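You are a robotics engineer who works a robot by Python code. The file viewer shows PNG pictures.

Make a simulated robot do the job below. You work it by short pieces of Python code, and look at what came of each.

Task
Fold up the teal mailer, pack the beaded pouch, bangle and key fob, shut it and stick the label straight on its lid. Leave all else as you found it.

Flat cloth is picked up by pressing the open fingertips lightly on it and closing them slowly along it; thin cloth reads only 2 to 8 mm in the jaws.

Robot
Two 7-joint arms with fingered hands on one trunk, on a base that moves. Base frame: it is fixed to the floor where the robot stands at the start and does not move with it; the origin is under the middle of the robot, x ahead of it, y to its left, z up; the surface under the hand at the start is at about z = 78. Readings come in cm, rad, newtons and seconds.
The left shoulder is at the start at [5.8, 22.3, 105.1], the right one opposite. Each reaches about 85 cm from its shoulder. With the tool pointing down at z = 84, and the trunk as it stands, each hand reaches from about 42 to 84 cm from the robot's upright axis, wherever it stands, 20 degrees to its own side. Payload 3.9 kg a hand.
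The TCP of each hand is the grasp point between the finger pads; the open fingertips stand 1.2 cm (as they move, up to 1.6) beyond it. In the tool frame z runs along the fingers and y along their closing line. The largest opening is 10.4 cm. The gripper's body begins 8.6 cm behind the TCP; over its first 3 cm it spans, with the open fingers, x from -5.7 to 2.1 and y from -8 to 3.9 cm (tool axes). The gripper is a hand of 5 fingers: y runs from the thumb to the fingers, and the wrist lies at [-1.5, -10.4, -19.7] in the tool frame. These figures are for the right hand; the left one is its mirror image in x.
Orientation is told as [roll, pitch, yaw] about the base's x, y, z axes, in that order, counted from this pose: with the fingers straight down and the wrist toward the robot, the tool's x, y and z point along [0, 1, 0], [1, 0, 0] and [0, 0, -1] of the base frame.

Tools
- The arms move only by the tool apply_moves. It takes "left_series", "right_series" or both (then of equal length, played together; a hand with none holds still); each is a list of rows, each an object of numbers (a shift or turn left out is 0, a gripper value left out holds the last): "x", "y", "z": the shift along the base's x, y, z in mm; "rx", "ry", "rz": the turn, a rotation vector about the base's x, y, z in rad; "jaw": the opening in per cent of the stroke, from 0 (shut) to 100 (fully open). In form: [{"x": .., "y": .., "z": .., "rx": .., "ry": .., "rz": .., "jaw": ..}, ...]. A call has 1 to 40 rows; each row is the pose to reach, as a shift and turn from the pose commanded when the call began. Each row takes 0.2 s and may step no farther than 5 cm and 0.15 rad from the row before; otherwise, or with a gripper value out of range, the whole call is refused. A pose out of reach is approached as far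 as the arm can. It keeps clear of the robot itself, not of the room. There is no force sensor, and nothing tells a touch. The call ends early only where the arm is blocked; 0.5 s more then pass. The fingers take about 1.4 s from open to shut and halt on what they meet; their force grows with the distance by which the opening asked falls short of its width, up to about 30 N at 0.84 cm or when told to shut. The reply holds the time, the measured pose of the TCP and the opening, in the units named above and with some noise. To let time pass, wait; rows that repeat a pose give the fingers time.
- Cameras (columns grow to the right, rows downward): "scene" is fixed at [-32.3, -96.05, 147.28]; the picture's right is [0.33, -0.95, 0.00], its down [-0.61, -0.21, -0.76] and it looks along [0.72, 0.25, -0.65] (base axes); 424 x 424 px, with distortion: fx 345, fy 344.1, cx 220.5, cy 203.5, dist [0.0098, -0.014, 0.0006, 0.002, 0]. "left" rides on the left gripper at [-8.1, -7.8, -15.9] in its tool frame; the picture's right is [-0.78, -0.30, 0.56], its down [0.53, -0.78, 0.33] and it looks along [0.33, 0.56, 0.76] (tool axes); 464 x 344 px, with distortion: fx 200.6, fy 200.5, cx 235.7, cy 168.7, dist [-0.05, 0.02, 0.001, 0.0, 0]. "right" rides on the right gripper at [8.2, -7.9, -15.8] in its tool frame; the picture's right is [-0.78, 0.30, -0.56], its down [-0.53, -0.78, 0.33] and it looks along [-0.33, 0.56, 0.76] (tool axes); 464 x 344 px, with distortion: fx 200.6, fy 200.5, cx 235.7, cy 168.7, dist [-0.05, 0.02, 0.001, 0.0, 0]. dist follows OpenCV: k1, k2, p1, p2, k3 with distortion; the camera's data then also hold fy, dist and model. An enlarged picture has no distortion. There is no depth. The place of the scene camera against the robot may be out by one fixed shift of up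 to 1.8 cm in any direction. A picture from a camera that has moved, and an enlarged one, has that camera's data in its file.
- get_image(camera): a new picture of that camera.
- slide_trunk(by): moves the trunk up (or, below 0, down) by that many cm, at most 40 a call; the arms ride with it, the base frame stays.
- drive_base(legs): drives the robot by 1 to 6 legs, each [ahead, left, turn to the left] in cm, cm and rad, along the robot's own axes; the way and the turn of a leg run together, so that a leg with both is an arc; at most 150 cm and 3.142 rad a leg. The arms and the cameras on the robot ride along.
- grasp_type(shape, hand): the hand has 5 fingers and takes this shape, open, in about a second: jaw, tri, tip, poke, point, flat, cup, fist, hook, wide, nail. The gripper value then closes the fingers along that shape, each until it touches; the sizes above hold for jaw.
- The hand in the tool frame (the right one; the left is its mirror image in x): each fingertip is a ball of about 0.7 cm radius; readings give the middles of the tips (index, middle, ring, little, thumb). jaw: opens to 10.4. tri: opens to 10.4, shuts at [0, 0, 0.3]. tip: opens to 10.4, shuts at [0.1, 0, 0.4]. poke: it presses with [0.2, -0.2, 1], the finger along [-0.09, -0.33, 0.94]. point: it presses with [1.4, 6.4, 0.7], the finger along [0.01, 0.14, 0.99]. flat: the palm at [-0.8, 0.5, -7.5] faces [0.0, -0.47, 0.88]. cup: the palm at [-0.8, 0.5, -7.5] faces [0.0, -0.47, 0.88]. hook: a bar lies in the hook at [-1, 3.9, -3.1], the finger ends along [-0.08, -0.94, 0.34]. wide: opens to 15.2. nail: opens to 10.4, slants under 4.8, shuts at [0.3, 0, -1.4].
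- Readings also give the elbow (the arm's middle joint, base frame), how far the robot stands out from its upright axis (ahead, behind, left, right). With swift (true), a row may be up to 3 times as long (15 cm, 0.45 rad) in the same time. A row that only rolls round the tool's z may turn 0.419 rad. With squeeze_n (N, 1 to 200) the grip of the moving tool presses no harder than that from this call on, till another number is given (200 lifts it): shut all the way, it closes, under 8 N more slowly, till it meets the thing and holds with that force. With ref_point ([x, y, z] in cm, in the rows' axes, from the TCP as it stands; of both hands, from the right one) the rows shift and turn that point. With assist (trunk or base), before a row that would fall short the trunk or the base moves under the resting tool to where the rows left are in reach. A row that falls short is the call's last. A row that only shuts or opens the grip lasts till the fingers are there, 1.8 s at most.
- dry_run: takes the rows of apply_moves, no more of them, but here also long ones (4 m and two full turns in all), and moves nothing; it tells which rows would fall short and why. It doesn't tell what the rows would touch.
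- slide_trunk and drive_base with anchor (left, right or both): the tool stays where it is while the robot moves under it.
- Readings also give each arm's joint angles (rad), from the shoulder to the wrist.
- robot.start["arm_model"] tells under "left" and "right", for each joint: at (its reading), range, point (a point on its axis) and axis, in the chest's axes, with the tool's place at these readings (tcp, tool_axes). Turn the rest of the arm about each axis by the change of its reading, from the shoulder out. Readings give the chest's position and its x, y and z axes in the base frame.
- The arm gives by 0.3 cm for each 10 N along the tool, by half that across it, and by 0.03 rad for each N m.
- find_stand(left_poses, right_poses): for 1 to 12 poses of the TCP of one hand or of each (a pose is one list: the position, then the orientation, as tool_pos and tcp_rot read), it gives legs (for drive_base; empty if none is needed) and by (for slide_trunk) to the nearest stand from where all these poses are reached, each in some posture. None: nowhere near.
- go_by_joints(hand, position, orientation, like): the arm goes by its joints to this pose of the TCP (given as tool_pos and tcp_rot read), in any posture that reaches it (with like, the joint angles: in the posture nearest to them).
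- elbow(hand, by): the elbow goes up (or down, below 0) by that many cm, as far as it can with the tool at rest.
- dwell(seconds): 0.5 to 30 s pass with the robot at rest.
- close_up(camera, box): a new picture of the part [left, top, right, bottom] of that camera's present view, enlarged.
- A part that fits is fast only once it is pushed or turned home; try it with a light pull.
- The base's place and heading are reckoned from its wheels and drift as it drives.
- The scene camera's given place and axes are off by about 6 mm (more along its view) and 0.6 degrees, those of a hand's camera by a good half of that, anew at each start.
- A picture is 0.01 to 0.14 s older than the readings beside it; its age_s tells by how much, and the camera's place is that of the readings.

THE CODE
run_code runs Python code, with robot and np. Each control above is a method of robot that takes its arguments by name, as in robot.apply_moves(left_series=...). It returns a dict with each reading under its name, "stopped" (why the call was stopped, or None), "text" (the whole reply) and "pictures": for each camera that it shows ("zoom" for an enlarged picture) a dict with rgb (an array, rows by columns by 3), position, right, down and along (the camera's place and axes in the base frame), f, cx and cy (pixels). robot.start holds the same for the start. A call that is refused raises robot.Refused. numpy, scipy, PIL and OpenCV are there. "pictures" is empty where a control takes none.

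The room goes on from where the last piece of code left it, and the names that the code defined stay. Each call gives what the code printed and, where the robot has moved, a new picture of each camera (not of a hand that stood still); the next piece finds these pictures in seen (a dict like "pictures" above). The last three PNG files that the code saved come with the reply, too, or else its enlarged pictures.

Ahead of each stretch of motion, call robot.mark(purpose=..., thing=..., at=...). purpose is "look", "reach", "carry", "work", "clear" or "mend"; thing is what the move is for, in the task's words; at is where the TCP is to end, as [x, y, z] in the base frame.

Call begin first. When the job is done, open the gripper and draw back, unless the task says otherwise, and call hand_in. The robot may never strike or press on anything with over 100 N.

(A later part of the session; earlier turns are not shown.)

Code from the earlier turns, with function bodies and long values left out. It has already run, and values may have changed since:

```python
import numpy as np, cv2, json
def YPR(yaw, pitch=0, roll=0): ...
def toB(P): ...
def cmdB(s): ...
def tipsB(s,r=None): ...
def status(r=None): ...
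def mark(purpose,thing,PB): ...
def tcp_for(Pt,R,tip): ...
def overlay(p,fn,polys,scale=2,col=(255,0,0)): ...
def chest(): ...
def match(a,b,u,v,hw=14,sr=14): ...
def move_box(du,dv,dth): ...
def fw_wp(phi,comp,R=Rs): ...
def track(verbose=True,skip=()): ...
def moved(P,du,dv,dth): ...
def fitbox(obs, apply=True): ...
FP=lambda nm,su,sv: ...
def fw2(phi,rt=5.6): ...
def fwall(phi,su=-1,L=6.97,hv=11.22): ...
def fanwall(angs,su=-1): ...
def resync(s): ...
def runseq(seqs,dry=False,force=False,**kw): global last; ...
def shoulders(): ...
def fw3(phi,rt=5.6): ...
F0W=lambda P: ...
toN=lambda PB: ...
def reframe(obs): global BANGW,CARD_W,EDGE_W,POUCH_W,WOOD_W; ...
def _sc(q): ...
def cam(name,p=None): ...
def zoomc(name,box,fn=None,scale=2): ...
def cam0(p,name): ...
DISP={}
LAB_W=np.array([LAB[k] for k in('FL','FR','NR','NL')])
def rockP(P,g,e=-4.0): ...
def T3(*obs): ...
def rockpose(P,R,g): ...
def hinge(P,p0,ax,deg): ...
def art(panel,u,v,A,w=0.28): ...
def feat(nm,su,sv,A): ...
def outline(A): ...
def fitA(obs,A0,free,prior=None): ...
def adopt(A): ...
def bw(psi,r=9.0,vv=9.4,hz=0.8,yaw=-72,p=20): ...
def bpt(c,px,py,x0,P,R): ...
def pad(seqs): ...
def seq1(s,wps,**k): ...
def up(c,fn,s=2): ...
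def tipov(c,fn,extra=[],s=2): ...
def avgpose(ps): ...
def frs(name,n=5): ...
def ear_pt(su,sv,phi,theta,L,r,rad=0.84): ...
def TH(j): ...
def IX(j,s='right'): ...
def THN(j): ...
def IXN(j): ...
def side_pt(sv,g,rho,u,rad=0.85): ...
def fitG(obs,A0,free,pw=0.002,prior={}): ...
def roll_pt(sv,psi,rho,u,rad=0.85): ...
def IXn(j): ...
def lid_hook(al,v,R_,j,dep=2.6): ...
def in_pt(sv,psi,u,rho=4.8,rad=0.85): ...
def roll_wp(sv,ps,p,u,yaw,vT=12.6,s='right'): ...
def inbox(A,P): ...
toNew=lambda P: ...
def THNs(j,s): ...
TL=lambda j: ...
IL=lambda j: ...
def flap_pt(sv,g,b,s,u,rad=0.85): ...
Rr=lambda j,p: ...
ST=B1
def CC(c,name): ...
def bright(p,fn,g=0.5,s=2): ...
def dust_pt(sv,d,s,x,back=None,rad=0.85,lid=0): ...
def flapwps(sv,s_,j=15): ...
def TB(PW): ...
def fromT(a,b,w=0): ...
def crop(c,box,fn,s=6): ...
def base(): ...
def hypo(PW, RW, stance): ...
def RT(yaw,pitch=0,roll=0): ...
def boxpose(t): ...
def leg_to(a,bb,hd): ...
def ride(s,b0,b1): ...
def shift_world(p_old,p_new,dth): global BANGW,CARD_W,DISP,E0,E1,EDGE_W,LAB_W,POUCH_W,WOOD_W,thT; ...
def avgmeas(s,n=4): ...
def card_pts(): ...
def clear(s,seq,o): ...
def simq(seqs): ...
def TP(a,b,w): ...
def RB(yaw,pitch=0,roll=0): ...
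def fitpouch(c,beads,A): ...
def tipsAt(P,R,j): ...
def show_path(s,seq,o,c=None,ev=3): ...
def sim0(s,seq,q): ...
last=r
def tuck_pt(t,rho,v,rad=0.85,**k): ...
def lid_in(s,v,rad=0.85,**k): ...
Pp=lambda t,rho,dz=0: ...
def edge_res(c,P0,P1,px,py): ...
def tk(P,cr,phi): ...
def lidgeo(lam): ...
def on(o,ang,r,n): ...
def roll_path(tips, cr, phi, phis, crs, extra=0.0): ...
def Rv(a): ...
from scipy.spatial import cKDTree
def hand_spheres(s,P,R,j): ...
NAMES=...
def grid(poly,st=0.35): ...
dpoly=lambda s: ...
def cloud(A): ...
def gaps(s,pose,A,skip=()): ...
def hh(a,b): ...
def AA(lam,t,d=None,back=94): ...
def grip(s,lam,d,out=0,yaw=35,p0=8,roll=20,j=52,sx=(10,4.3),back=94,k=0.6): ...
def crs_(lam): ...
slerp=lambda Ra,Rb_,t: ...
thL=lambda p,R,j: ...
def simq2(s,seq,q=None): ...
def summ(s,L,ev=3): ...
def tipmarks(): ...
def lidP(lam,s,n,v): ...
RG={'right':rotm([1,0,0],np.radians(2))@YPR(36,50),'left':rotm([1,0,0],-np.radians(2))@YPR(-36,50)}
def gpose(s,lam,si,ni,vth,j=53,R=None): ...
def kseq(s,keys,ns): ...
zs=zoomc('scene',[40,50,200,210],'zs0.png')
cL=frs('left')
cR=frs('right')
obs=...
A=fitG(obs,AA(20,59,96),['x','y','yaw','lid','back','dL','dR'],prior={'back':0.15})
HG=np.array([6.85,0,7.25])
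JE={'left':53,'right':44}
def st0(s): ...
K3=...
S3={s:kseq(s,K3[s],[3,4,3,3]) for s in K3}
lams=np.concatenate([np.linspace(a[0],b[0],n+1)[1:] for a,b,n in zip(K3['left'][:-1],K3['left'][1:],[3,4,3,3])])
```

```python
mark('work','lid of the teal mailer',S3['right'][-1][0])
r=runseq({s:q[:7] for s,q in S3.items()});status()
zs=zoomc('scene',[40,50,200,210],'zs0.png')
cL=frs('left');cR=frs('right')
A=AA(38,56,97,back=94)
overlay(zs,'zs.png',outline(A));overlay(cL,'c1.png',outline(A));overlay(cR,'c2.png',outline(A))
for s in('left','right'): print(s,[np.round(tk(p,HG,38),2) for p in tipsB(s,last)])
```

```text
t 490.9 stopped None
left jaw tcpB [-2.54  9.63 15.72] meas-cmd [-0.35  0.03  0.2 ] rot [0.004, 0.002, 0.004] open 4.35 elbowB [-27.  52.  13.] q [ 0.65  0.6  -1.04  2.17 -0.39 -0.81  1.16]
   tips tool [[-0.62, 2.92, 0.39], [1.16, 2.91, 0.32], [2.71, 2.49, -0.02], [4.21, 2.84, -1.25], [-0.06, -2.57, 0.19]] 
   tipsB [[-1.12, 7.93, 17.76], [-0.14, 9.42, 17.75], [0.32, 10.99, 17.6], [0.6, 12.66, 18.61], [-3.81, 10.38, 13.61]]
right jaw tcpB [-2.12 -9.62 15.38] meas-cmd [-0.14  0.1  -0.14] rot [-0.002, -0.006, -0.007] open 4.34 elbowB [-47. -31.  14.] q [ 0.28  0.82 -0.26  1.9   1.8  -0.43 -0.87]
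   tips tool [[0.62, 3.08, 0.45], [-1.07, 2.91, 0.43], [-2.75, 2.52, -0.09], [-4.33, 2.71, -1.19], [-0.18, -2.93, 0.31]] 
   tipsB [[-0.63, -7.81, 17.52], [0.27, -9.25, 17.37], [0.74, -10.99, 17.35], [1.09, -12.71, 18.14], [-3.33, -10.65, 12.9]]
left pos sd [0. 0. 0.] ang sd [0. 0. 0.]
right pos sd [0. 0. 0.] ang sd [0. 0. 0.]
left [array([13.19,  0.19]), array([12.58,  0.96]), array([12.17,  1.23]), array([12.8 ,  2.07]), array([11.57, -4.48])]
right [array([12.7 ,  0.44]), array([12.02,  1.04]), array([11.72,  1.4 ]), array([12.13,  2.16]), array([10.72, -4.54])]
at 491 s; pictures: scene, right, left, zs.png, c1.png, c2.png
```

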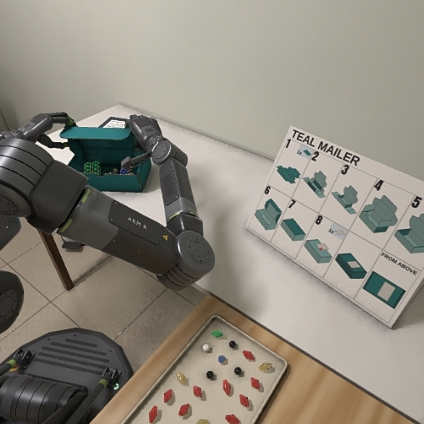

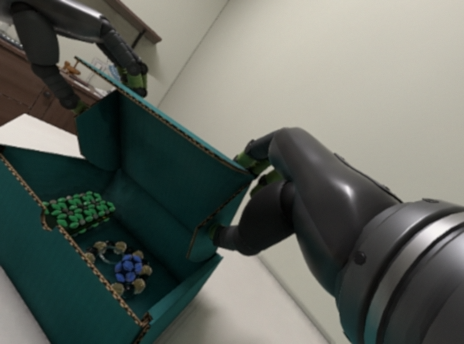

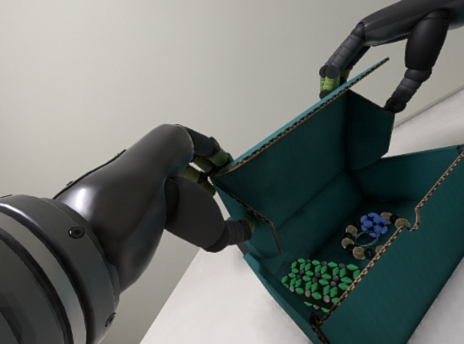

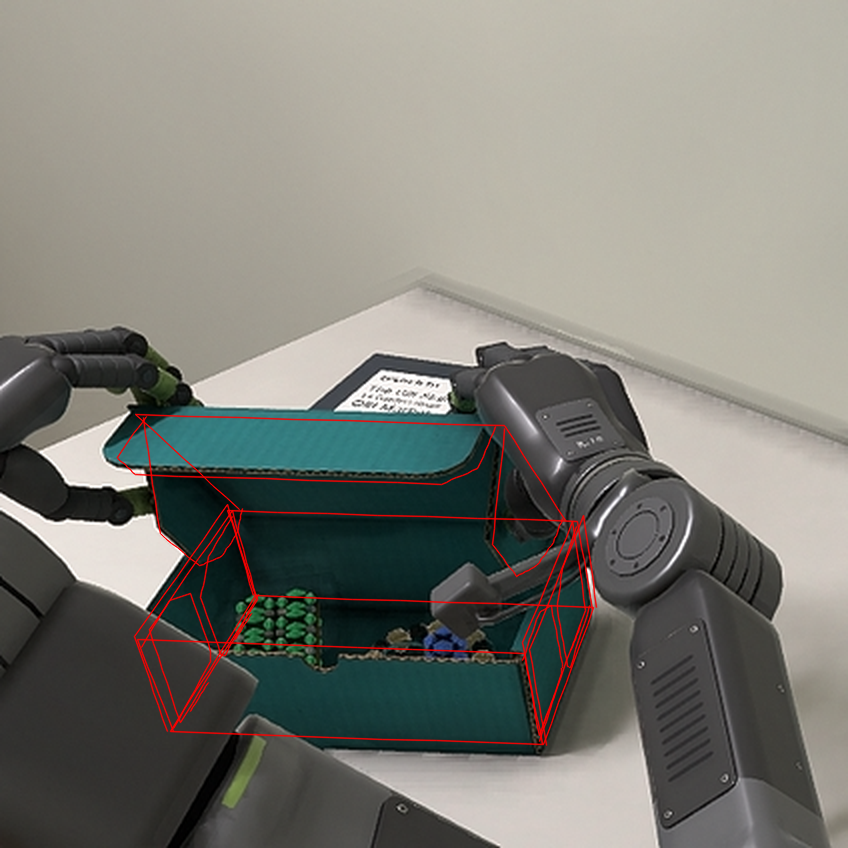

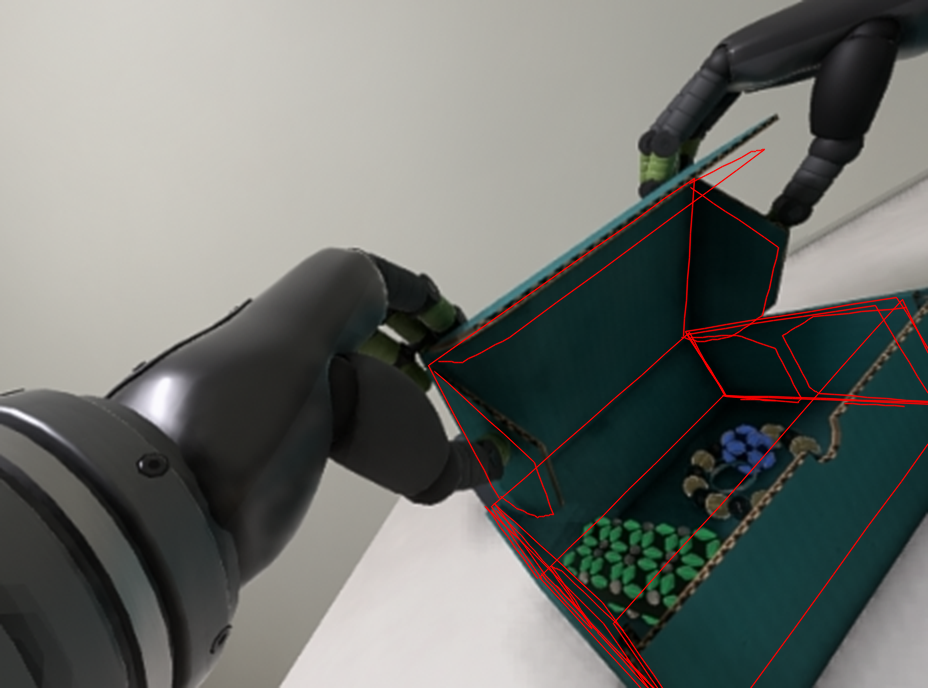

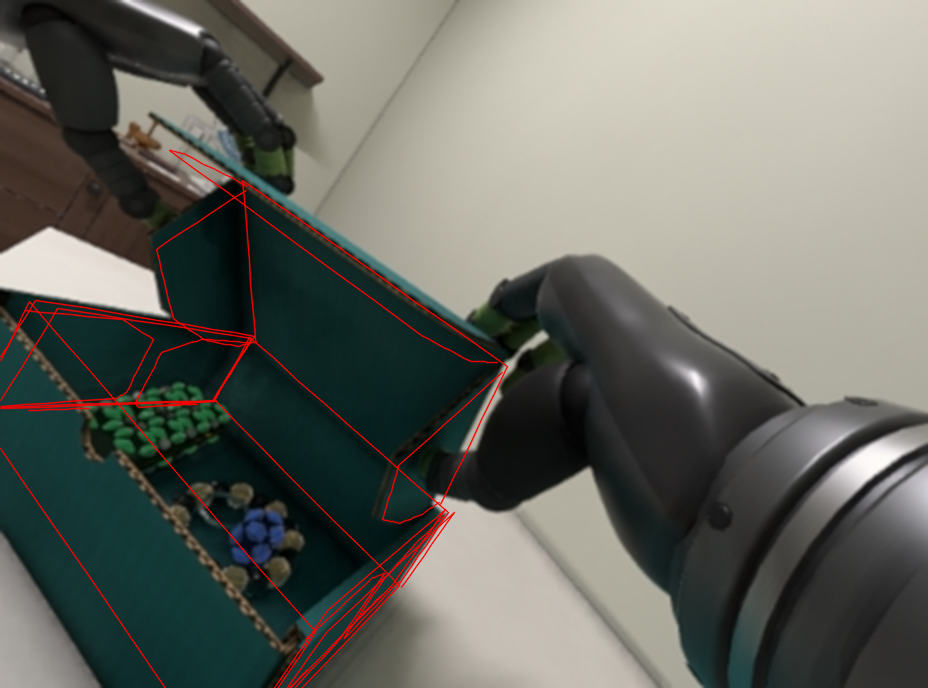

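```python
obs=[(zs,'front',-14.41,-11.22,0.14,521,660),(zs,'base',-7.5,-11.74,0.0,543,755),(zs,'base',7.5,-11.74,0.0,596,613),(zs,'lid',28.9,10.43,0.14,132,406),(zs,'dust',26.3,16.7,0.14,158,524),
(cL,'lid',28.9,10.43,0.14,420,355),(cL,'dust',26.3,-16.7,0.14,788,229),(cL,'dust',21.0,-16.7,0.14,775,303),(cL,'dust',21.0,16.7,0.14,563,505),(cL,'dust',26.3,16.7,0.14,543,446),(cL,'front',-14.41,11.22,0.14,638,655),
(cR,'dust',26.3,16.7,0.14,148,232),(cR,'dust',21.0,16.7,0.14,159,300),(cR,'dust',26.3,-16.7,0.14,390,460),(cR,'dust',21.0,-16.7,0.14,375,515),(cR,'lid',28.9,-10.43,0.14,509,358),(cR,'front',-14.41,-11.22,0.14,292,655)]
A=fitG(obs,AA(35,56,98),['x','y','yaw','lid','back','dL','dR'],prior={'back':0.15})
overlay(zs,'zs.png',outline(A));overlay(cL,'c1.png',outline(A));overlay(cR,'c2.png',outline(A))
print(art('lid',14.5,0,A,0.14),art('lid',28.85,0,A,0.14))
```

```text
{'x': -1.07, 'y': 0.09, 'yaw': 0.61, 'lid': 30.84, 'back': 94.07, 'dL': 102.5, 'dR': 98.08} res [0.21 0.23 0.31 0.28 0.38 0.05 0.02 0.1  0.05 0.1  0.31 0.04 0.58 0.31 0.04 0.21 0.14]
[5.87 0.16 7.23] [-2.35  0.08 19.  ]
at 491 s; pictures: zs.png, c1.png, c2.png
```

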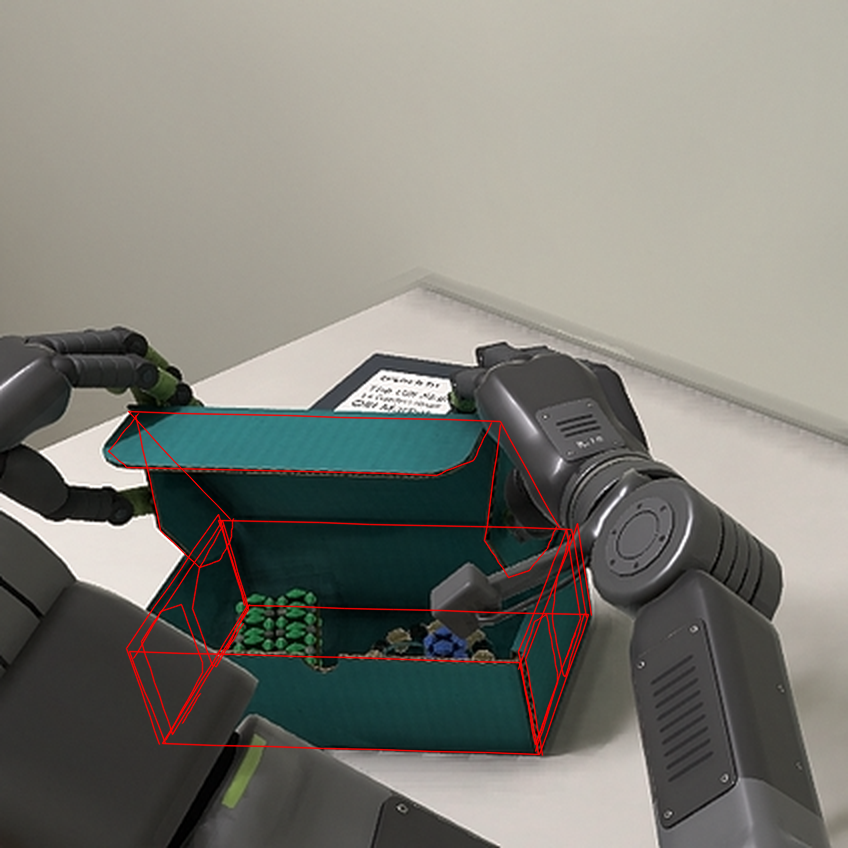

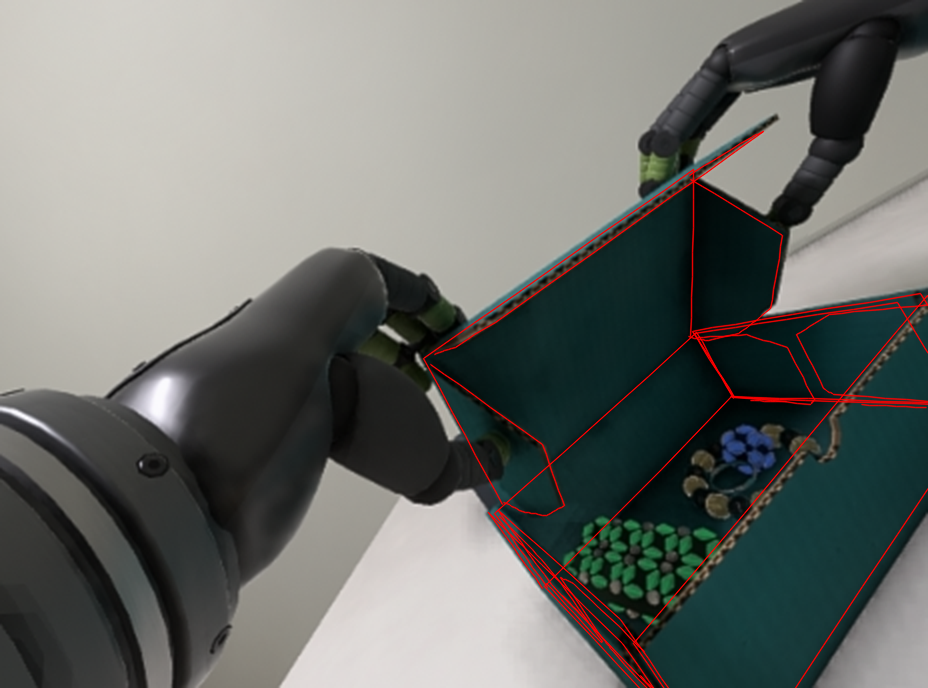

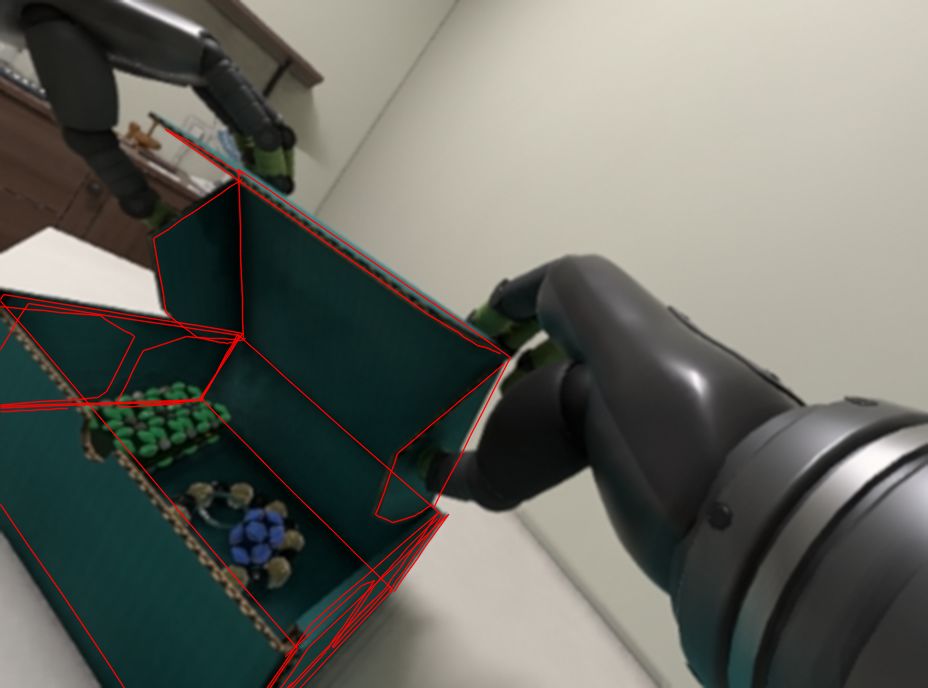

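```python
adopt(A);ST.update(A);HG=np.array([6.94,0,7.25])
JE={'left':41,'right':43};K4={}
for s in JE:
    P,R,j=cmdB(s);RG[s]=R;ix=P+R@IX(JE[s],s);th=P+R@TH(JE[s]);s0,n0=tk(ix,HG,34.9)
    print(s,j,round(s0,2),round(n0,2),th.round(2),[np.round(tk(p,HG,34.9),2) for p in tipsB(s,last)])
    v0=abs(th[1]);K4[s]=[(34.9,s0,n0,v0,JE[s]),(45,11.7,0.7,(v0+10.65)/2,JE[s]),(55.5,10.6,0.7,10.7,JE[s])]
S4={s:kseq(s,K4[s],[4,4]) for s in K4}
lams=np.concatenate([np.linspace(34.9,45,5)[1:],np.linspace(45,55.5,5)[1:]])
for i in (1,3,5,7):
    for s in S4:
        P,R,j=S4[s][i];th=P+R@TH(j);print(round(lams[i]),s,th.round(1),np.round(tk(th,HG,lams[i]),1),gaps(s,S4[s][i],AA(lams[i],56,97,back=94),skip=('T0','I0','M0')))
S4={s:[(P,R,cmdB(s)[2]) for P,R,j in q] for s,q in S4.items()}
runseq(S4,dry=True)
```

```text
left 47.0 12.2 0.45 [-2.39 10.43 13.08] [array([12.57,  0.35]), array([12.  ,  1.16]), array([11.6 ,  1.47]), array([12.25,  2.29]), array([10.69, -4.21])]
right 53.0 12.23 0.55 [ -2.44 -10.74  13.  ] [array([12.19,  0.48]), array([11.56,  1.11]), array([11.28,  1.47]), array([11.75,  2.2 ]), array([ 9.96, -4.41])]
40 left [-3.  10.5 12.3] [10.3 -4.4] {'lid': (0.2, 'I1'), 'tuck': (0.7, 'I1'), 'dL': (0.5, 'T1')}
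40 right [ -3.1 -10.7  12.2] [10.3 -4.5] {'lid': (0.2, 'I1'), 'tuck': (0.7, 'I1'), 'dR': (0.7, 'T1')}
45 left [-3.6 10.5 11.6] [10.5 -4.4] {'lid': (0.4, 'I1'), 'tuck': (1.1, 'I1'), 'dL': (0.5, 'T1')}
45 right [ -3.7 -10.7  11.4] [10.5 -4.5] {'lid': (0.4, 'I1'), 'tuck': (1.1, 'I1'), 'dR': (0.7, 'T1')}
50 left [-3.9 10.6 10.5] [10.4 -4.4] {'lid': (0.5, 'I1'), 'tuck': (1.5, 'I2'), 'dL': (0.6, 'T1')}
50 right [ -4.  -10.7  10.3] [10.4 -4.6] {'lid': (0.5, 'I1'), 'tuck': (1.5, 'I2'), 'dR': (0.7, 'T1')}
56 left [-4.1 10.7  9.4] [10.3 -4.5] {'lid': (0.6, 'I1'), 'dL': (0.7, 'T1')}
56 right [ -4.2 -10.7   9.2] [10.3 -4.7] {'lid': (0.6, 'I1'), 'dR': (0.7, 'T1'), 'walls': (1.5, 'T1')}
DRY 8 every row is in reach
at 491 s; pictures: scene
```

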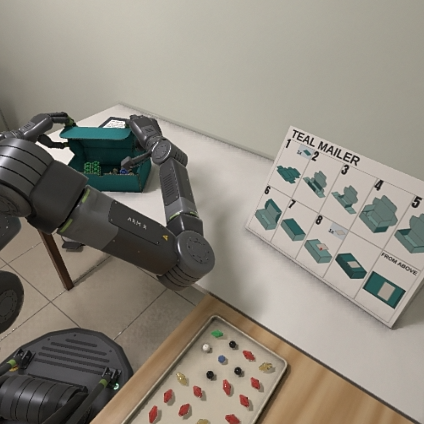

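```python
mark('work','lid of the teal mailer',S4['right'][-1][0])
r=runseq(S4);status()
zs=zoomc('scene',[40,50,200,210],'zs0.png')
cL=frs('left');cR=frs('right')
A=AA(55,56,97,back=94)
overlay(zs,'zs.png',outline(A));overlay(cL,'c1.png',outline(A));overlay(cR,'c2.png',outline(A))
for s in('left','right'): print(s,[np.round(tk(p,HG,55),2) for p in tipsB(s,last)])
```

```text
t 493.5 stopped None
left jaw tcpB [-2.91  9.78 11.97] meas-cmd [-0.16 -0.01  0.13] rot [0.007, 0.003, 0.003] open 4.17 elbowB [-28.  53.  11.] q [ 0.54  0.6  -1.05  2.14 -0.55 -0.75  1.23]
   tips tool [[-0.59, 2.92, 0.47], [1.1, 2.89, 0.36], [2.68, 2.27, 0.05], [4.24, 2.47, -1.14], [0.09, -2.78, 0.37]] 
   tipsB [[-1.43, 8.04, 13.95], [-0.53, 9.47, 13.96], [-0.12, 11.12, 13.63], [0.17, 12.87, 14.5], [-4.08, 10.66, 9.59]]
right jaw tcpB [-2.94 -9.74 11.68] meas-cmd [-0.14  0.01 -0.07] rot [-0.002, -0.006, -0.007] open 4.27 elbowB [-49. -29.  11.] q [ 0.15  0.75 -0.18  1.89  1.87 -0.47 -1.05]
   tips tool [[0.62, 3.08, 0.45], [-1.07, 2.91, 0.43], [-2.77, 2.32, 0.02], [-4.32, 2.61, -1.19], [-0.14, -2.93, 0.37]] 
   tipsB [[-1.42, -7.96, 13.82], [-0.54, -9.4, 13.67], [-0.12, -11.18, 13.42], [0.18, -12.9, 14.37], [-4.14, -10.71, 9.16]]
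left pos sd [0. 0. 0.] ang sd [0. 0. 0.]
right pos sd [0. 0. 0.] ang sd [0. 0. 0.]
left [array([10.7 ,  0.69]), array([9.96, 1.21]), array([9.44, 1.18]), array([9.71, 2.06]), array([10.37, -4.41])]
right [array([10.62,  0.59]), array([9.81, 0.96]), array([9.32, 1.01]), array([9.62, 1.95]), array([10.18, -4.79])]
at 494 s; pictures: scene, right, left, zs.png, c1.png, c2.png
```

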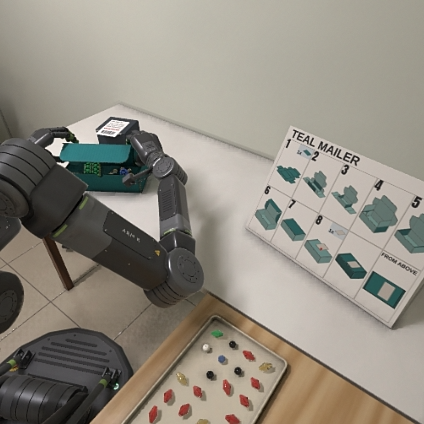

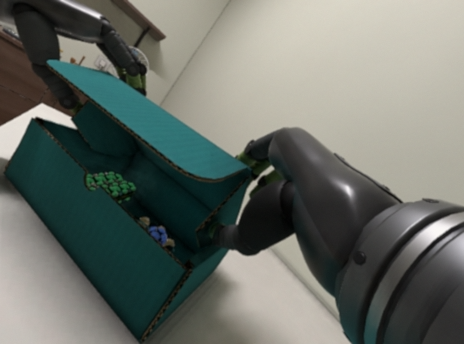

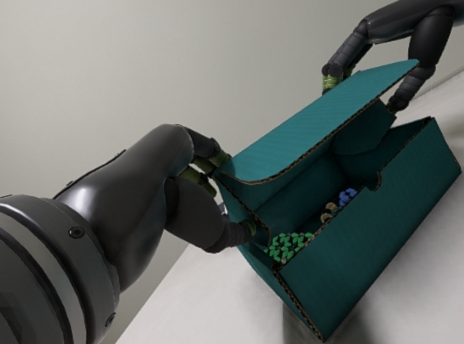

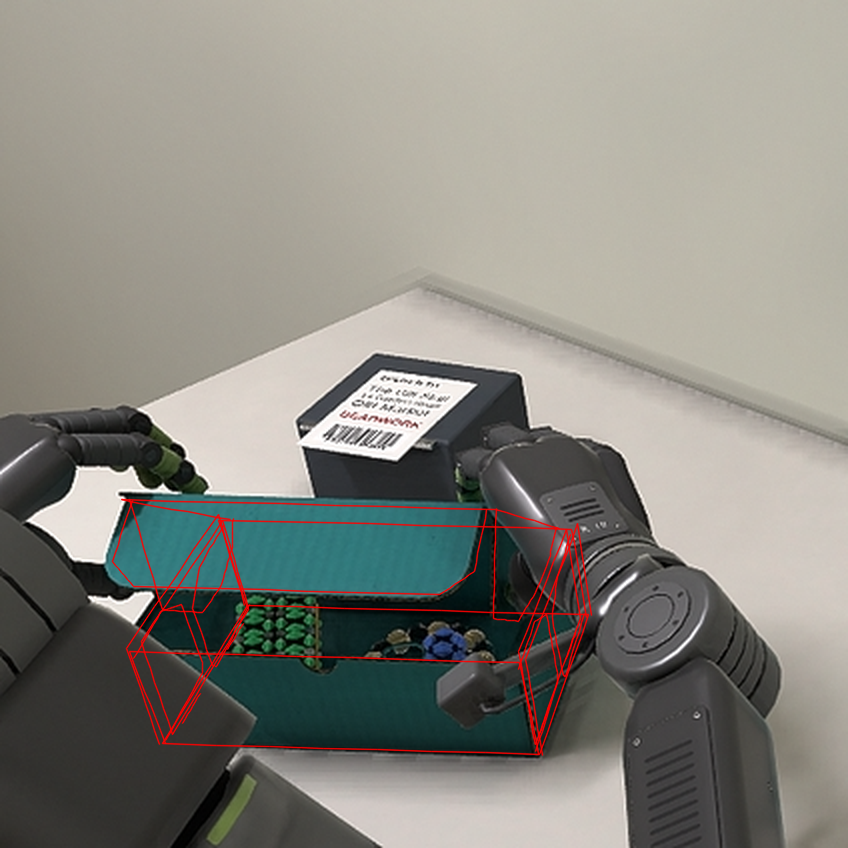

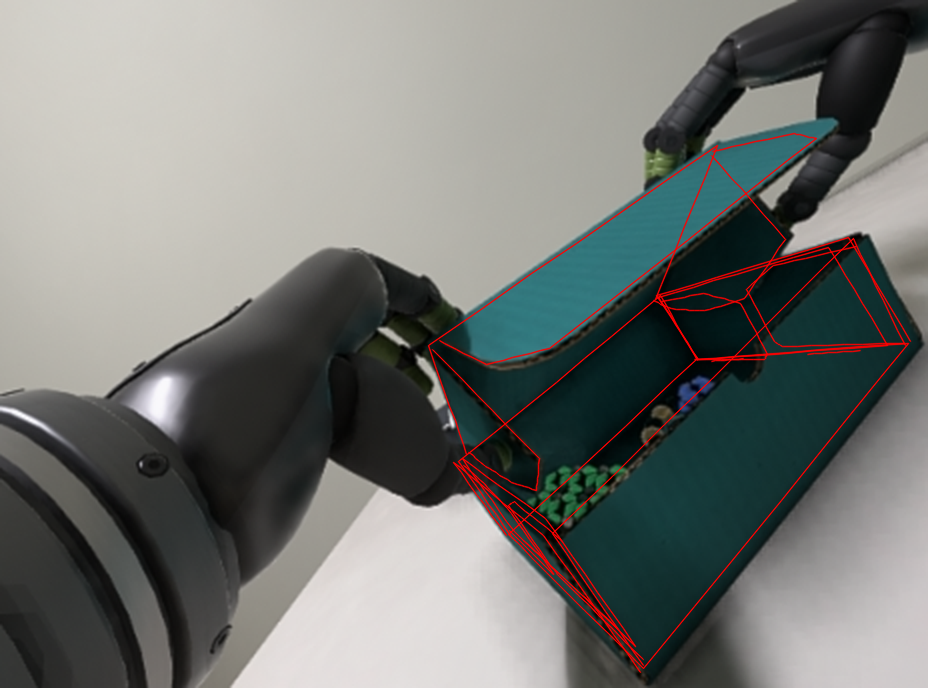

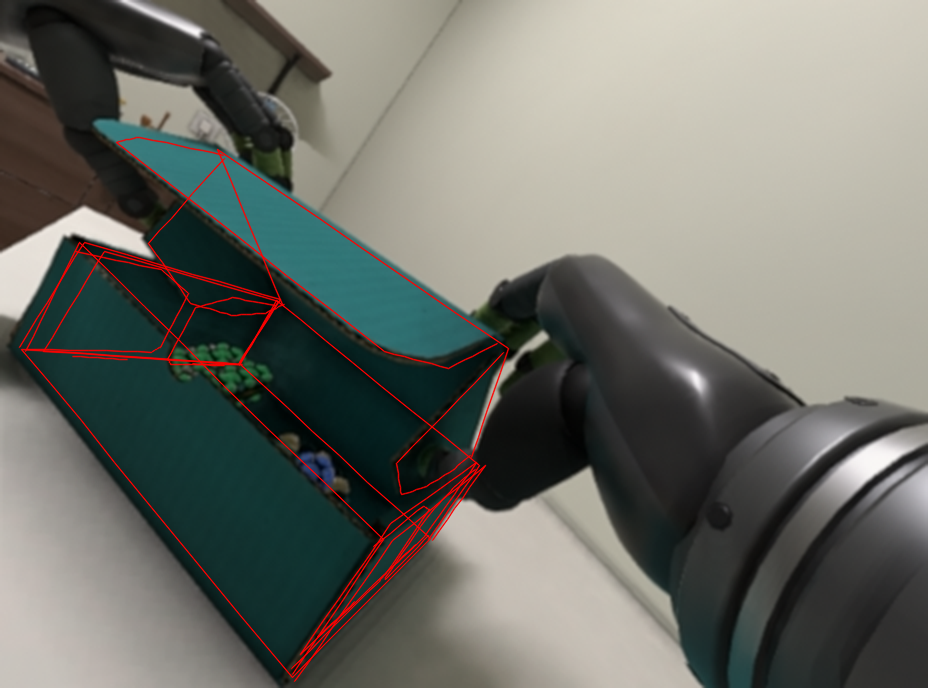

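```python
obs=[(zs,'front',-14.41,-11.22,0.14,521,661),(zs,'base',-7.5,-11.74,0.0,543,756),(zs,'lid',28.9,10.43,0.14,121,494),
(cL,'lid',28.9,10.43,0.14,428,345),(cL,'lid',28.9,-10.43,0.14,718,142),(cL,'dust',26.3,-16.7,0.14,793,234),(cL,'dust',26.3,16.7,0.14,540,456),(cL,'front',-14.41,11.22,0.14,556,537),(cL,'base',-7.5,11.74,0,650,684),(cL,'base',-7.5,-11.74,0,923,343),(cL,'front',-14.41,-11.22,0.14,862,236),
(cR,'dust',26.3,16.7,0.14,142,238),(cR,'lid',28.9,10.43,0.14,216,144),(cR,'dust',26.3,-16.7,0.14,394,457),(cR,'lid',28.9,-10.43,0.14,509,345),(cR,'front',-14.41,-11.22,0.14,380,535),(cR,'front',-14.41,11.22,0.14,68,238),(cR,'base',-7.5,11.74,0,11,346)]
A=fitG(obs,AA(55,56,98),['x','y','yaw','lid','back','dL','dR','front'],prior={'back':0.15})
for t in (54,58,62):
    A['tuck']=t;P0,P1=art('tuck',28.7+6.9,8,A,0.14),art('tuck',28.7+6.9,-8,A,0.14)
    print(t,np.round([edge_res(zs,P0,P1,160,591),edge_res(zs,P0,P1,420,597),edge_res(cL,P0,P1,600,320),edge_res(cL,P0,P1,780,176),edge_res(cR,P0,P1,300,292),edge_res(cR,P0,P1,150,176)],2))
print(art('lid',14.5,0,A,0.14),art('lid',28.85,0,A,0.14))
print('label',toB(np.array(LAB_W)).round(1).tolist());print({k:toB(v).round(1).tolist() for k,v in DISP.items()})
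zl=zoomc('scene',[88,108,148,148],'zs.png')
overlay(zl,'c1.png',[list(toB(np.array(LAB_W)))+[toB(np.array(LAB_W))[0]]])
```

```text
{'x': -0.17, 'y': -0.01, 'yaw': -0.02, 'lid': 51.2, 'back': 93.57, 'dL': 98.55, 'dR': 98.68, 'front': 85.55} res [0.28 0.25 0.14 0.19 0.08 0.05 0.14 0.03 0.27 0.18 0.06 0.06 0.1  0.18 0.07 0.26 0.12 0.11]
54 [-0.35 -0.41  0.14  0.11 -0.03  0.04]
58 [-0.63 -0.69 -0.32 -0.26 -0.47 -0.33]
62 [-0.89 -0.95 -0.76 -0.6  -0.89 -0.67]
[ 6.82 -0.01  7.24] [-4.9  -0.   15.52]
label [[27.1, 6.5, 7.7], [25.3, -0.9, 7.7], [14.4, 1.8, 7.4], [16.1, 9.1, 7.6]]
{'topNR': [17.2, -0.9, 7.3], 'topFR': [27.3, -3.4, 7.4], 'botNR': [17.1, -0.8, 0.0], 'topFL': [30.0, 7.8, 7.4]}
at 494 s; pictures: zs.png, c1.png
```

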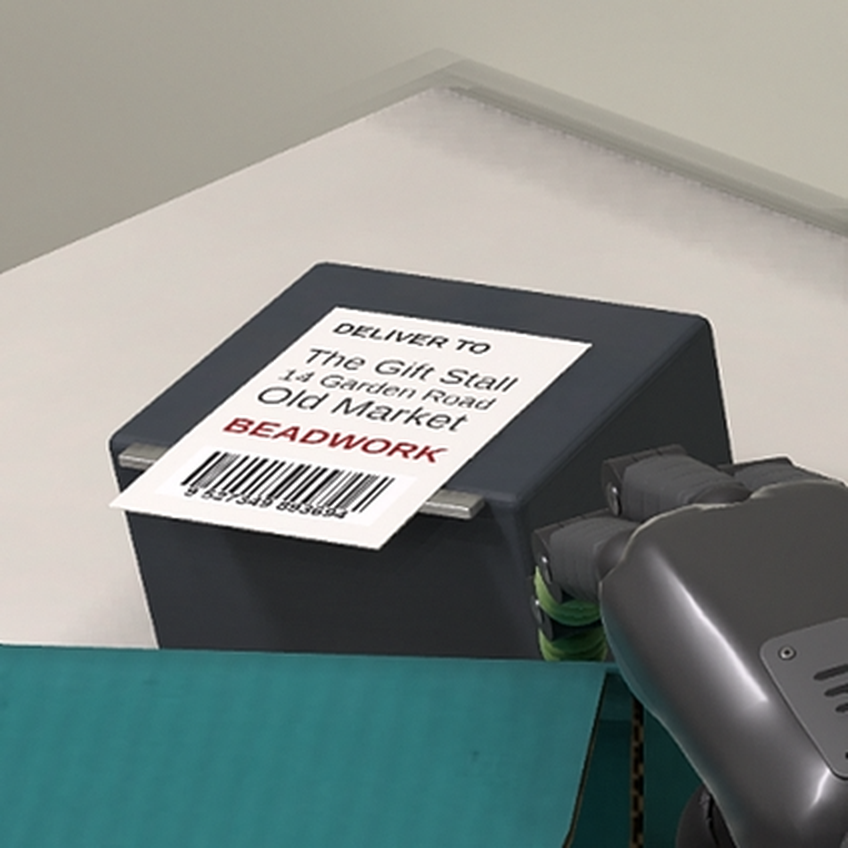

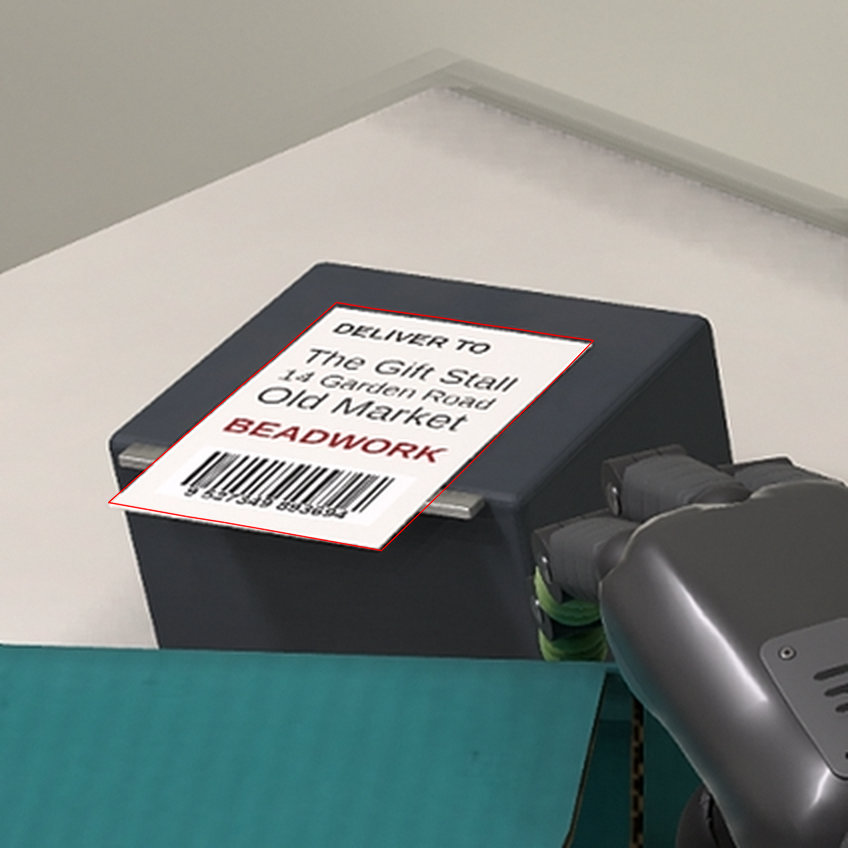

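```python
A['tuck']=54
adopt(A);ST.update(A);HG=np.array([6.97,0,7.25])
LB=toB(np.array(LAB_W))
def labcloud():
    LB=toB(np.array(LAB_W));a,b=np.meshgrid(np.linspace(0,1,30),np.linspace(0,1,22));a=a.ravel()[:,None];b=b.ravel()[:,None]
    L=(LB[3]*(1-b)+LB[2]*b)*(1-a)+(LB[0]*(1-b)+LB[1]*b)*a
    D={k:toB(v) for k,v in DISP.items()};e1=D['topFR']-D['topNR'];e2=D['topFL']-D['topFR']
    T=D['topNR']+a*e1+b*e2;F=D['topNR']+b*e2-a*np.array([0,0,7.3])
    return L,np.concatenate([T,F])
def lgap(s,pose):
    C,rr=hand_spheres(s,*pose);o=[]
    for pts in labcloud():
        d=cKDTree(pts).query(C)[0]-rr;o.append((round(float(d.min()),1),NAMES[d.argmin()]))
    return o
RT=YPR(18,28);jT=56
def tpt(beta,t,rho,v=0,off=0.8):
    lam=90-beta;c=on(HG,lam,14.25,0);P=on(c,lam+t,rho,off);P[1]=v;return P
def tpose(beta,t,rho,v=0.,off=0.8,R=None,j=None):
    R=RT if R is None else R;j=jT if j is None else j;return tcp_for(tpt(beta,t,rho,v,off),R,TH(j)),R,j
RS=YPR(-76,24);jS=15
spose=lambda u,v,w:(tcp_for([u,v,w],RS,IX(jS,'left')),RS,jS)
pS=spose(7.95,2.8,6.0)
print('stop',gaps('left',pS,AA(55,54,90)),lgap('left',pS),'thumb',(pS[0]+RS@TH(jS)).round(1),'cam',hand_spheres('left',*pS)[0][-2:].round(1))
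Lnow=cmdB('left')
for b,t,rho in((35,54,4.6),(34,75,4.35),(33,95,4.1),(31.5,110,3.9),(24,108,3.9)):
    p=tpose(b,t,rho);print(b,t,'thumb',tpt(b,t,rho).round(1),'tip',tpt(b,t,6.85,0,0).round(1),gaps('right',p,AA(90-b,t,90),skip=('T0',)),hh(pS,p),hh(Lnow,p))
```

```text
stop {'lid': (-0.8, 'T3'), 'dL': (-0.0, 'T4'), 'back': (-0.9, 'T2'), 'walls': (0.8, 'T4')} [(1.9, 'L0'), (5.2, 'L1')] thumb [7.8 5.7 4.9] cam [[-3.1 15.7 17. ]
 [-4.2 17.1 17.9]]
35 54 thumb [-9.3  0.  14.7] tip [-11.2   0.   13.2] {'tuck': (1.1, 'T1')} (9.1, 'P0', 'I0') (4.9, 'I2', 'I0')
34 75 thumb [-8.7  0.  13. ] tip [-10.    0.   10.7] {'lid': (1.3, 'I0'), 'tuck': (1.3, 'T1')} (8.1, 'P0', 'I0') (4.4, 'I1', 'I0')
33 95 thumb [-7.6  0.  11.8] tip [-8.2  0.   9. ] {'lid': (1.1, 'I0'), 'tuck': (1.2, 'T1')} (7.0, 'P0', 'I1') (4.2, 'I0', 'I0')
31.5 110 thumb [-6.7  0.  11. ] tip [-6.5  0.   8. ] {'lid': (1.2, 'I0'), 'tuck': (1.1, 'T1')} (6.2, 'P0', 'I1') (4.1, 'I0', 'I0')
24 108 thumb [-7.3  0.   9.3] tip [-6.8  0.   6.2] {'lid': (0.7, 'I0'), 'tuck': (1.0, 'T1')} (6.5, 'P0', 'I2') (3.9, 'I0', 'I1')
at 494 s; pictures: none, as the robot has not moved
```

```python
for yw,pt,jj in((-80,8,15),(-85,10,15),(-90,12,15),(-85,5,12),(-72,0,12)):
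    RS=YPR(yw,pt);jS=jj;pS=spose(7.9,2.8,6.0)
    L=simq2('left',seq1('left',[(pS[0]+[0,3,5],RS,jS),pS]))
    print(yw,pt,gaps('left',pS,AA(55,54,90)),gaps('left',pS,AA(55,54,90),skip=['I%d'%i for i in range(6)]),lgap('left',pS),'thumb',(pS[0]+RS@TH(jS)).round(1),hh(pS,tpose(31.5,110,3.9)),L[-1][0].round(1),round(L[-1][2],1),L[-1][1][3].round(0))
print(art('back',14.4,0,AA(55,54,90),0),art('back',13.2,0,AA(55,54,90),0))
```

```text
-80 8 {'lid': (-0.1, 'T1'), 'back': (-0.2, 'T1')} {'lid': (-0.1, 'T1'), 'back': (-0.2, 'T1')} [(1.6, 'L0'), (4.7, 'L1')] thumb [8.  5.9 5.7] (5.9, 'P0', 'M1') [ 1.9  0.1 -2.5  1.1  0.3  0.5  1.7] 0.0 [-11.  34.  41.]
-85 10 {'lid': (0.1, 'I1'), 'back': (0.0, 'I0')} {'lid': (0.1, 'T2'), 'back': (0.1, 'T1')} [(1.5, 'L0'), (4.7, 'L1')] thumb [8.2 5.9 5.6] (6.1, 'P0', 'M1') [ 1.8  0.1 -2.5  1.   0.3  0.6  1.5] 0.0 [-11.  34.  40.]
-90 12 {'lid': (0.0, 'I1'), 'back': (0.0, 'I1')} {'lid': (0.4, 'T2'), 'back': (0.4, 'T2')} [(1.3, 'L0'), (4.6, 'L1')] thumb [8.5 5.8 5.5] (6.3, 'P0', 'I1') [ 1.8  0.  -2.5  0.9  0.4  0.7  1.4] 0.0 [-11.  34.  39.]
-85 5 {'lid': (0.1, 'I1'), 'back': (0.0, 'I0')} {'lid': (0.2, 'T1'), 'back': (0.2, 'T1')} [(1.4, 'L0'), (4.6, 'L1')] thumb [8.3 5.6 5.9] (5.8, 'P0', 'M1') [ 1.8  0.  -2.5  1.   0.2  0.6  1.7] 0.0 [-11.  33.  40.]
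-72 0 {'lid': (-0.5, 'T1'), 'back': (-0.5, 'T1')} {'lid': (-0.5, 'T1'), 'back': (-0.5, 'T1')} [(1.6, 'L1'), (4.7, 'L2')] thumb [7.6 5.6 6.1] (5.2, 'cam0', 'I4') [ 1.6  0.2 -1.8  1.1  1.8 -0.7 -0.4] 0.0 [-11.  39.  33.]
[7.09 0.   7.13] [7.18 0.   5.94]
at 494 s; pictures: none, as the robot has not moved
```

```python
RS=YPR(-79,7);jS=15
PR0,RR0,jR0=cmdB('right');PL0,RL0,jL0=cmdB('left')
pT=tpose(35.2,54,4.6,v=0.,off=0.85)
Ra=slerp(RR0,RT,.15);Rb_=slerp(RR0,RT,.55)
wr=[(thL([-4.6,-13.2,10.6],Ra,56),Ra,56,1.4),(thL([-7.5,-13.3,16.2],Rb_,56),Rb_,56,2.6),(thL([-9.8,-8.5,17.6],RT,56),RT,56,2.8),(pT[0]+[-0.5,-1.5,1.8],RT,jT,2.8),(*pT,1.0)]
Sa={'right':seq1('right',wr)}
A0=AA(54.8,54,90,back=93.6)
for i,b in enumerate(Sa['right']): print(i,b[0].round(1),gaps('right',b,A0),hh(cmdB('left'),b))
summ('right',simq2('right',Sa['right']),3)
ixL=lambda p,R,j:tcp_for(p,R,IX(j,'left'))
R1=YPR(-38,38);R2=YPR(-50,14);R3=YPR(-72,6)
wl=[(ixL([-0.5,11.0,16.0],R1,50),R1,50,1.5),(ixL([5.0,10.5,15.5],R2,34),R2,34,2.6),(ixL([8.6,5.5,11.5],R3,18),R3,18,2.6),(ixL([8.6,2.8,7.2],RS,jS),RS,jS,1.8),(ixL([8.35,2.8,6.0],RS,jS),RS,jS,0.8),(ixL([7.95,2.8,5.9],RS,jS),RS,jS,0.5)]
Sb={'left':seq1('left',wl)}
for i,a in enumerate(Sb['left']): print(i,a[0].round(1),gaps('left',a,A0),lgap('left',a)[0],hh(a,pT))
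summ('left',simq2('left',Sb['left']),2)
```

```text
0 [ -2.6 -10.5  11.9] {'lid': (0.5, 'I0'), 'dR': (0.4, 'T0'), 'walls': (1.0, 'T0')} (15.2, 'I0', 'I0')
1 [ -2.6 -11.6  12.7] {'lid': (1.2, 'I0'), 'dR': (1.4, 'I0')} (16.4, 'I0', 'I0')
2 [ -2.7 -12.   14. ] {} (16.9, 'I0', 'I0')
3 [ -3.6 -12.1  16.5] {} (17.3, 'I1', 'I0')
4 [ -4.9 -12.2  18.6] {} (17.8, 'I2', 'I0')
5 [ -6.  -10.8  19.2] {} (16.7, 'I2', 'I0')
6 [-6.8 -7.9 19.6] {} (14.2, 'I2', 'I0')
7 [-6.8 -5.2 19.4] {} (11.5, 'I2', 'I0')
8 [-6.8 -2.2 19. ] {} (8.7, 'I2', 'I0')
9 [-6.8 -0.4 18.5] {} (6.9, 'I3', 'I0')
10 [-6.7  0.4 17.9] {'tuck': (1.3, 'T0')} (5.9, 'I2', 'I0')
11 [-6.4  0.9 17.2] {'tuck': (0.5, 'T0')} (5.1, 'I2', 'I0')
12 [-6.3  1.  16.7] {'tuck': (0.1, 'T0')} (4.9, 'I2', 'I0')
right max dq [0.14 0.17 0.11 0.12 0.4  0.31 0.56] q2max 1.12 err 0.0
   0 [ 0.2  0.8 -0.2  1.9  1.9 -0.5 -1. ] elbow T [-69.  -8.] 12
   3 [ 0.3  1.1 -0.4  2.1  1.3 -0.3 -0.2] elbow T [-74.  -4.] 21
   6 [ 0.5  0.9 -0.3  2.4  0.7 -1.   0.5] elbow T [-69.  -2.] 18
   9 [ 0.6  0.7 -0.5  2.4  0.5 -1.3  0.6] elbow T [-62.  -0.] 14
   12 [ 0.6  0.6 -0.6  2.4  0.4 -1.2  0.6] elbow T [-61.  -1.] 13
0 [-2.6 10.6 12.4] {'lid': (0.5, 'I0'), 'dL': (0.5, 'T0')} (16.5, 'R0') (5.5, 'I2', 'I0')
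1 [-2.5 12.2 13.3] {'lid': (1.3, 'I0'), 'dL': (1.4, 'I0')} (16.9, 'R0') (6.7, 'I2', 'I0')
2 [-2.4 13.1 14.1] {} (17.2, 'R0') (7.3, 'I2', 'I1')
3 [-2.1 13.2 14.5] {} (16.8, 'R0') (7.3, 'I2', 'I1')
4 [-0.7 13.1 14.8] {} (15.7, 'R0') (7.6, 'I2', 'I1')
5 [ 1.2 13.  15.1] {} (14.1, 'R0') (8.3, 'I4', 'I2')
6 [ 3.1 12.9 15.2] {} (12.5, 'R0') (9.2, 'I4', 'I2')
7 [ 4.7 12.5 15.1] {} (11.1, 'R0') (9.9, 'I4', 'I2')
8 [ 6.4 11.  14.3] {} (9.0, 'R0') (10.0, 'P0', 'I2')
9 [ 7.9  9.  13. ] {} (6.8, 'R0') (9.7, 'P0', 'I2')
10 [ 8.6  7.3 11.7] {} (5.1, 'R0') (9.6, 'P0', 'I2')
11 [ 8.8  6.1 10.3] {} (3.9, 'R0') (8.9, 'cam0', 'I4')
12 [8.9 4.9 8.7] {'lid': (1.0, 'T0'), 'back': (1.0, 'T0')} (2.5, 'L0') (8.0, 'cam0', 'I3')
13 [8.9 4.4 7.4] {'lid': (0.7, 'T1'), 'back': (0.8, 'T1')} (1.5, 'L0') (7.8, 'cam0', 'I2')
14 [8.8 4.4 6.5] {'lid': (0.3, 'T1'), 'back': (0.3, 'T1')} (1.1, 'L0') (7.7, 'cam0', 'I2')
15 [8.5 4.4 6.1] {'lid': (0.1, 'T1'), 'back': (-0.0, 'T1')} (1.3, 'L0') (7.7, 'cam0', 'I2')
16 [8.3 4.4 6.1] {'lid': (-0.2, 'T1'), 'back': (-0.3, 'T1')} (1.5, 'L1') (7.6, 'cam0', 'I2')
left max dq [0.14 0.1  0.05 0.19 0.25 0.06 0.25] q2max 0.76 err 0.0
   0 [ 0.6  0.6 -1.1  2.2 -0.5 -0.8  1.2] elbow T [ 13. -36.] 12
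   2 [ 0.8  0.7 -1.1  2.2 -0.1 -0.9  1.1] elbow T [ 16. -34.] 17
   4 [ 1.   0.8 -1.2  2.2  0.4 -0.9  0.9] elbow T [ 18. -31.] 22
   6 [ 1.3  0.7 -1.3  1.9  0.9 -0.9  0.6] elbow T [ 19. -27.] 27
   8 [ 1.4  0.6 -1.3  1.6  1.3 -0.9  0.1] elbow T [ 17. -23.] 29
   10 [ 1.4  0.4 -1.3  1.3  1.5 -0.9 -0.3] elbow T [ 13. -18.] 29
   12 [ 1.4  0.3 -1.3  1.1  1.6 -0.9 -0.5] elbow T [ 10. -16.] 27
   14 [ 1.3  0.3 -1.3  1.1  1.6 -0.9 -0.6] elbow T [  9. -16.] 26
   16 [ 1.3  0.3 -1.3  1.1  1.6 -0.9 -0.6] elbow T [  9. -16.] 26
at 494 s; pictures: none, as the robot has not moved
```

```python
RT=YPR(28,28)
pT=tpose(35.2,54,4.6,v=0.6,off=0.75)
Ra=YPR(36,42);Rb_=YPR(34,29)
wr=[(thL([-4.4,-13.2,10.4],Ra,56),Ra,56,1.4),(thL([-6.3,-13.3,15.8],Rb_,56),Rb_,56,2.6),(thL([-8.8,-8.5,17.4],RT,56),RT,56,2.8),(pT[0]+[-0.3,-1.5,1.8],RT,jT,2.8),(*pT,1.0)]
Sa={'right':seq1('right',wr)}
for i,b in enumerate(Sa['right']): print(i,b[0].round(1),gaps('right',b,A0),hh(cmdB('left'),b))
tail=[tpose(b,t,rho,v=0.6,off=0.75) for b,t,rho in((34,75,4.35),(33,95,4.1),(31.5,110,3.9),(24,108,3.9))]
summ('right',simq2('right',Sa['right']+tail),2)
print([hh(spose(7.95,3.5,6),p) for p in tail],[gaps('right',p,AA(90-b,t,90),skip=('T0',)) for p,(b,t) in zip(tail,((34,75),(33,95),(31.5,110),(24,108)))])
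runseq(Sa,dry=True)
```

```text
0 [ -2.4 -10.6  11.9] {'lid': (0.5, 'I0'), 'dR': (0.5, 'T0'), 'walls': (1.1, 'T0')} (15.2, 'I0', 'I0')
1 [ -2.3 -11.6  12.8] {'lid': (1.3, 'I0'), 'dR': (1.5, 'I0')} (16.1, 'I0', 'I0')
2 [ -2.6 -11.7  14.7] {} (16.2, 'I0', 'I0')
3 [ -3.5 -11.6  17.5] {} (16.4, 'I1', 'I0')
4 [ -4.7 -10.4  18.7] {} (15.6, 'I2', 'I0')
5 [-5.9 -7.5 19.3] {} (13.2, 'I2', 'I0')
6 [-6.3 -4.7 19.3] {} (10.6, 'I2', 'I0')
7 [-6.7 -1.6 18.9] {} (7.7, 'I3', 'I0')
8 [-6.8  0.5 18.5] {} (5.6, 'I3', 'I0')
9 [-6.7  1.4 17.9] {'tuck': (1.2, 'T0')} (4.6, 'I3', 'I0')
10 [-6.6  2.  17.1] {'tuck': (0.4, 'T0')} (3.8, 'I3', 'I0')
11 [-6.5  2.1 16.7] {'tuck': (-0.0, 'T0')} (3.6, 'I2', 'I0')
right max dq [0.14 0.12 0.13 0.12 0.23 0.15 0.34] q2max 1.12 err 0.0
   0 [ 0.2  0.8 -0.2  1.9  1.8 -0.5 -1. ] elbow T [-69.  -7.] 13
   2 [ 0.4  1.  -0.4  2.   1.5 -0.5 -0.4] elbow T [-72.  -3.] 20
   4 [ 0.6  1.1 -0.5  2.1  1.2 -0.7  0.1] elbow T [-72.  -1.] 23
   6 [ 0.6  1.  -0.5  2.3  0.9 -0.9  0.4] elbow T [-69.   0.] 20
   8 [ 0.7  0.8 -0.6  2.3  0.7 -1.1  0.5] elbow T [-64.   1.] 17
   10 [ 0.6  0.8 -0.7  2.3  0.6 -1.1  0.5] elbow T [-63.   1.] 16
   12 [ 0.6  0.7 -0.7  2.3  0.5 -1.   0.5] elbow T [-63.   0.] 15
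   14 [ 0.6  0.7 -0.7  2.2  0.5 -0.9  0.4] elbow T [-62.   0.] 14
   15 [ 0.5  0.7 -0.7  2.2  0.5 -0.9  0.4] elbow T [-63.  -1.] 14
[(6.9, 'cam0', 'I2'), (6.6, 'P0', 'R1'), (5.7, 'P0', 'R1'), (6.1, 'P0', 'R2')] [{'lid': (1.0, 'I0'), 'tuck': (1.2, 'T1')}, {'lid': (0.8, 'I0'), 'tuck': (1.1, 'T1')}, {'lid': (1.0, 'I0'), 'tuck': (0.9, 'T1')}, {'lid': (0.5, 'I0'), 'tuck': (0.9, 'T1')}]
DRY 12 every row is in reach
at 494 s; pictures: scene
```

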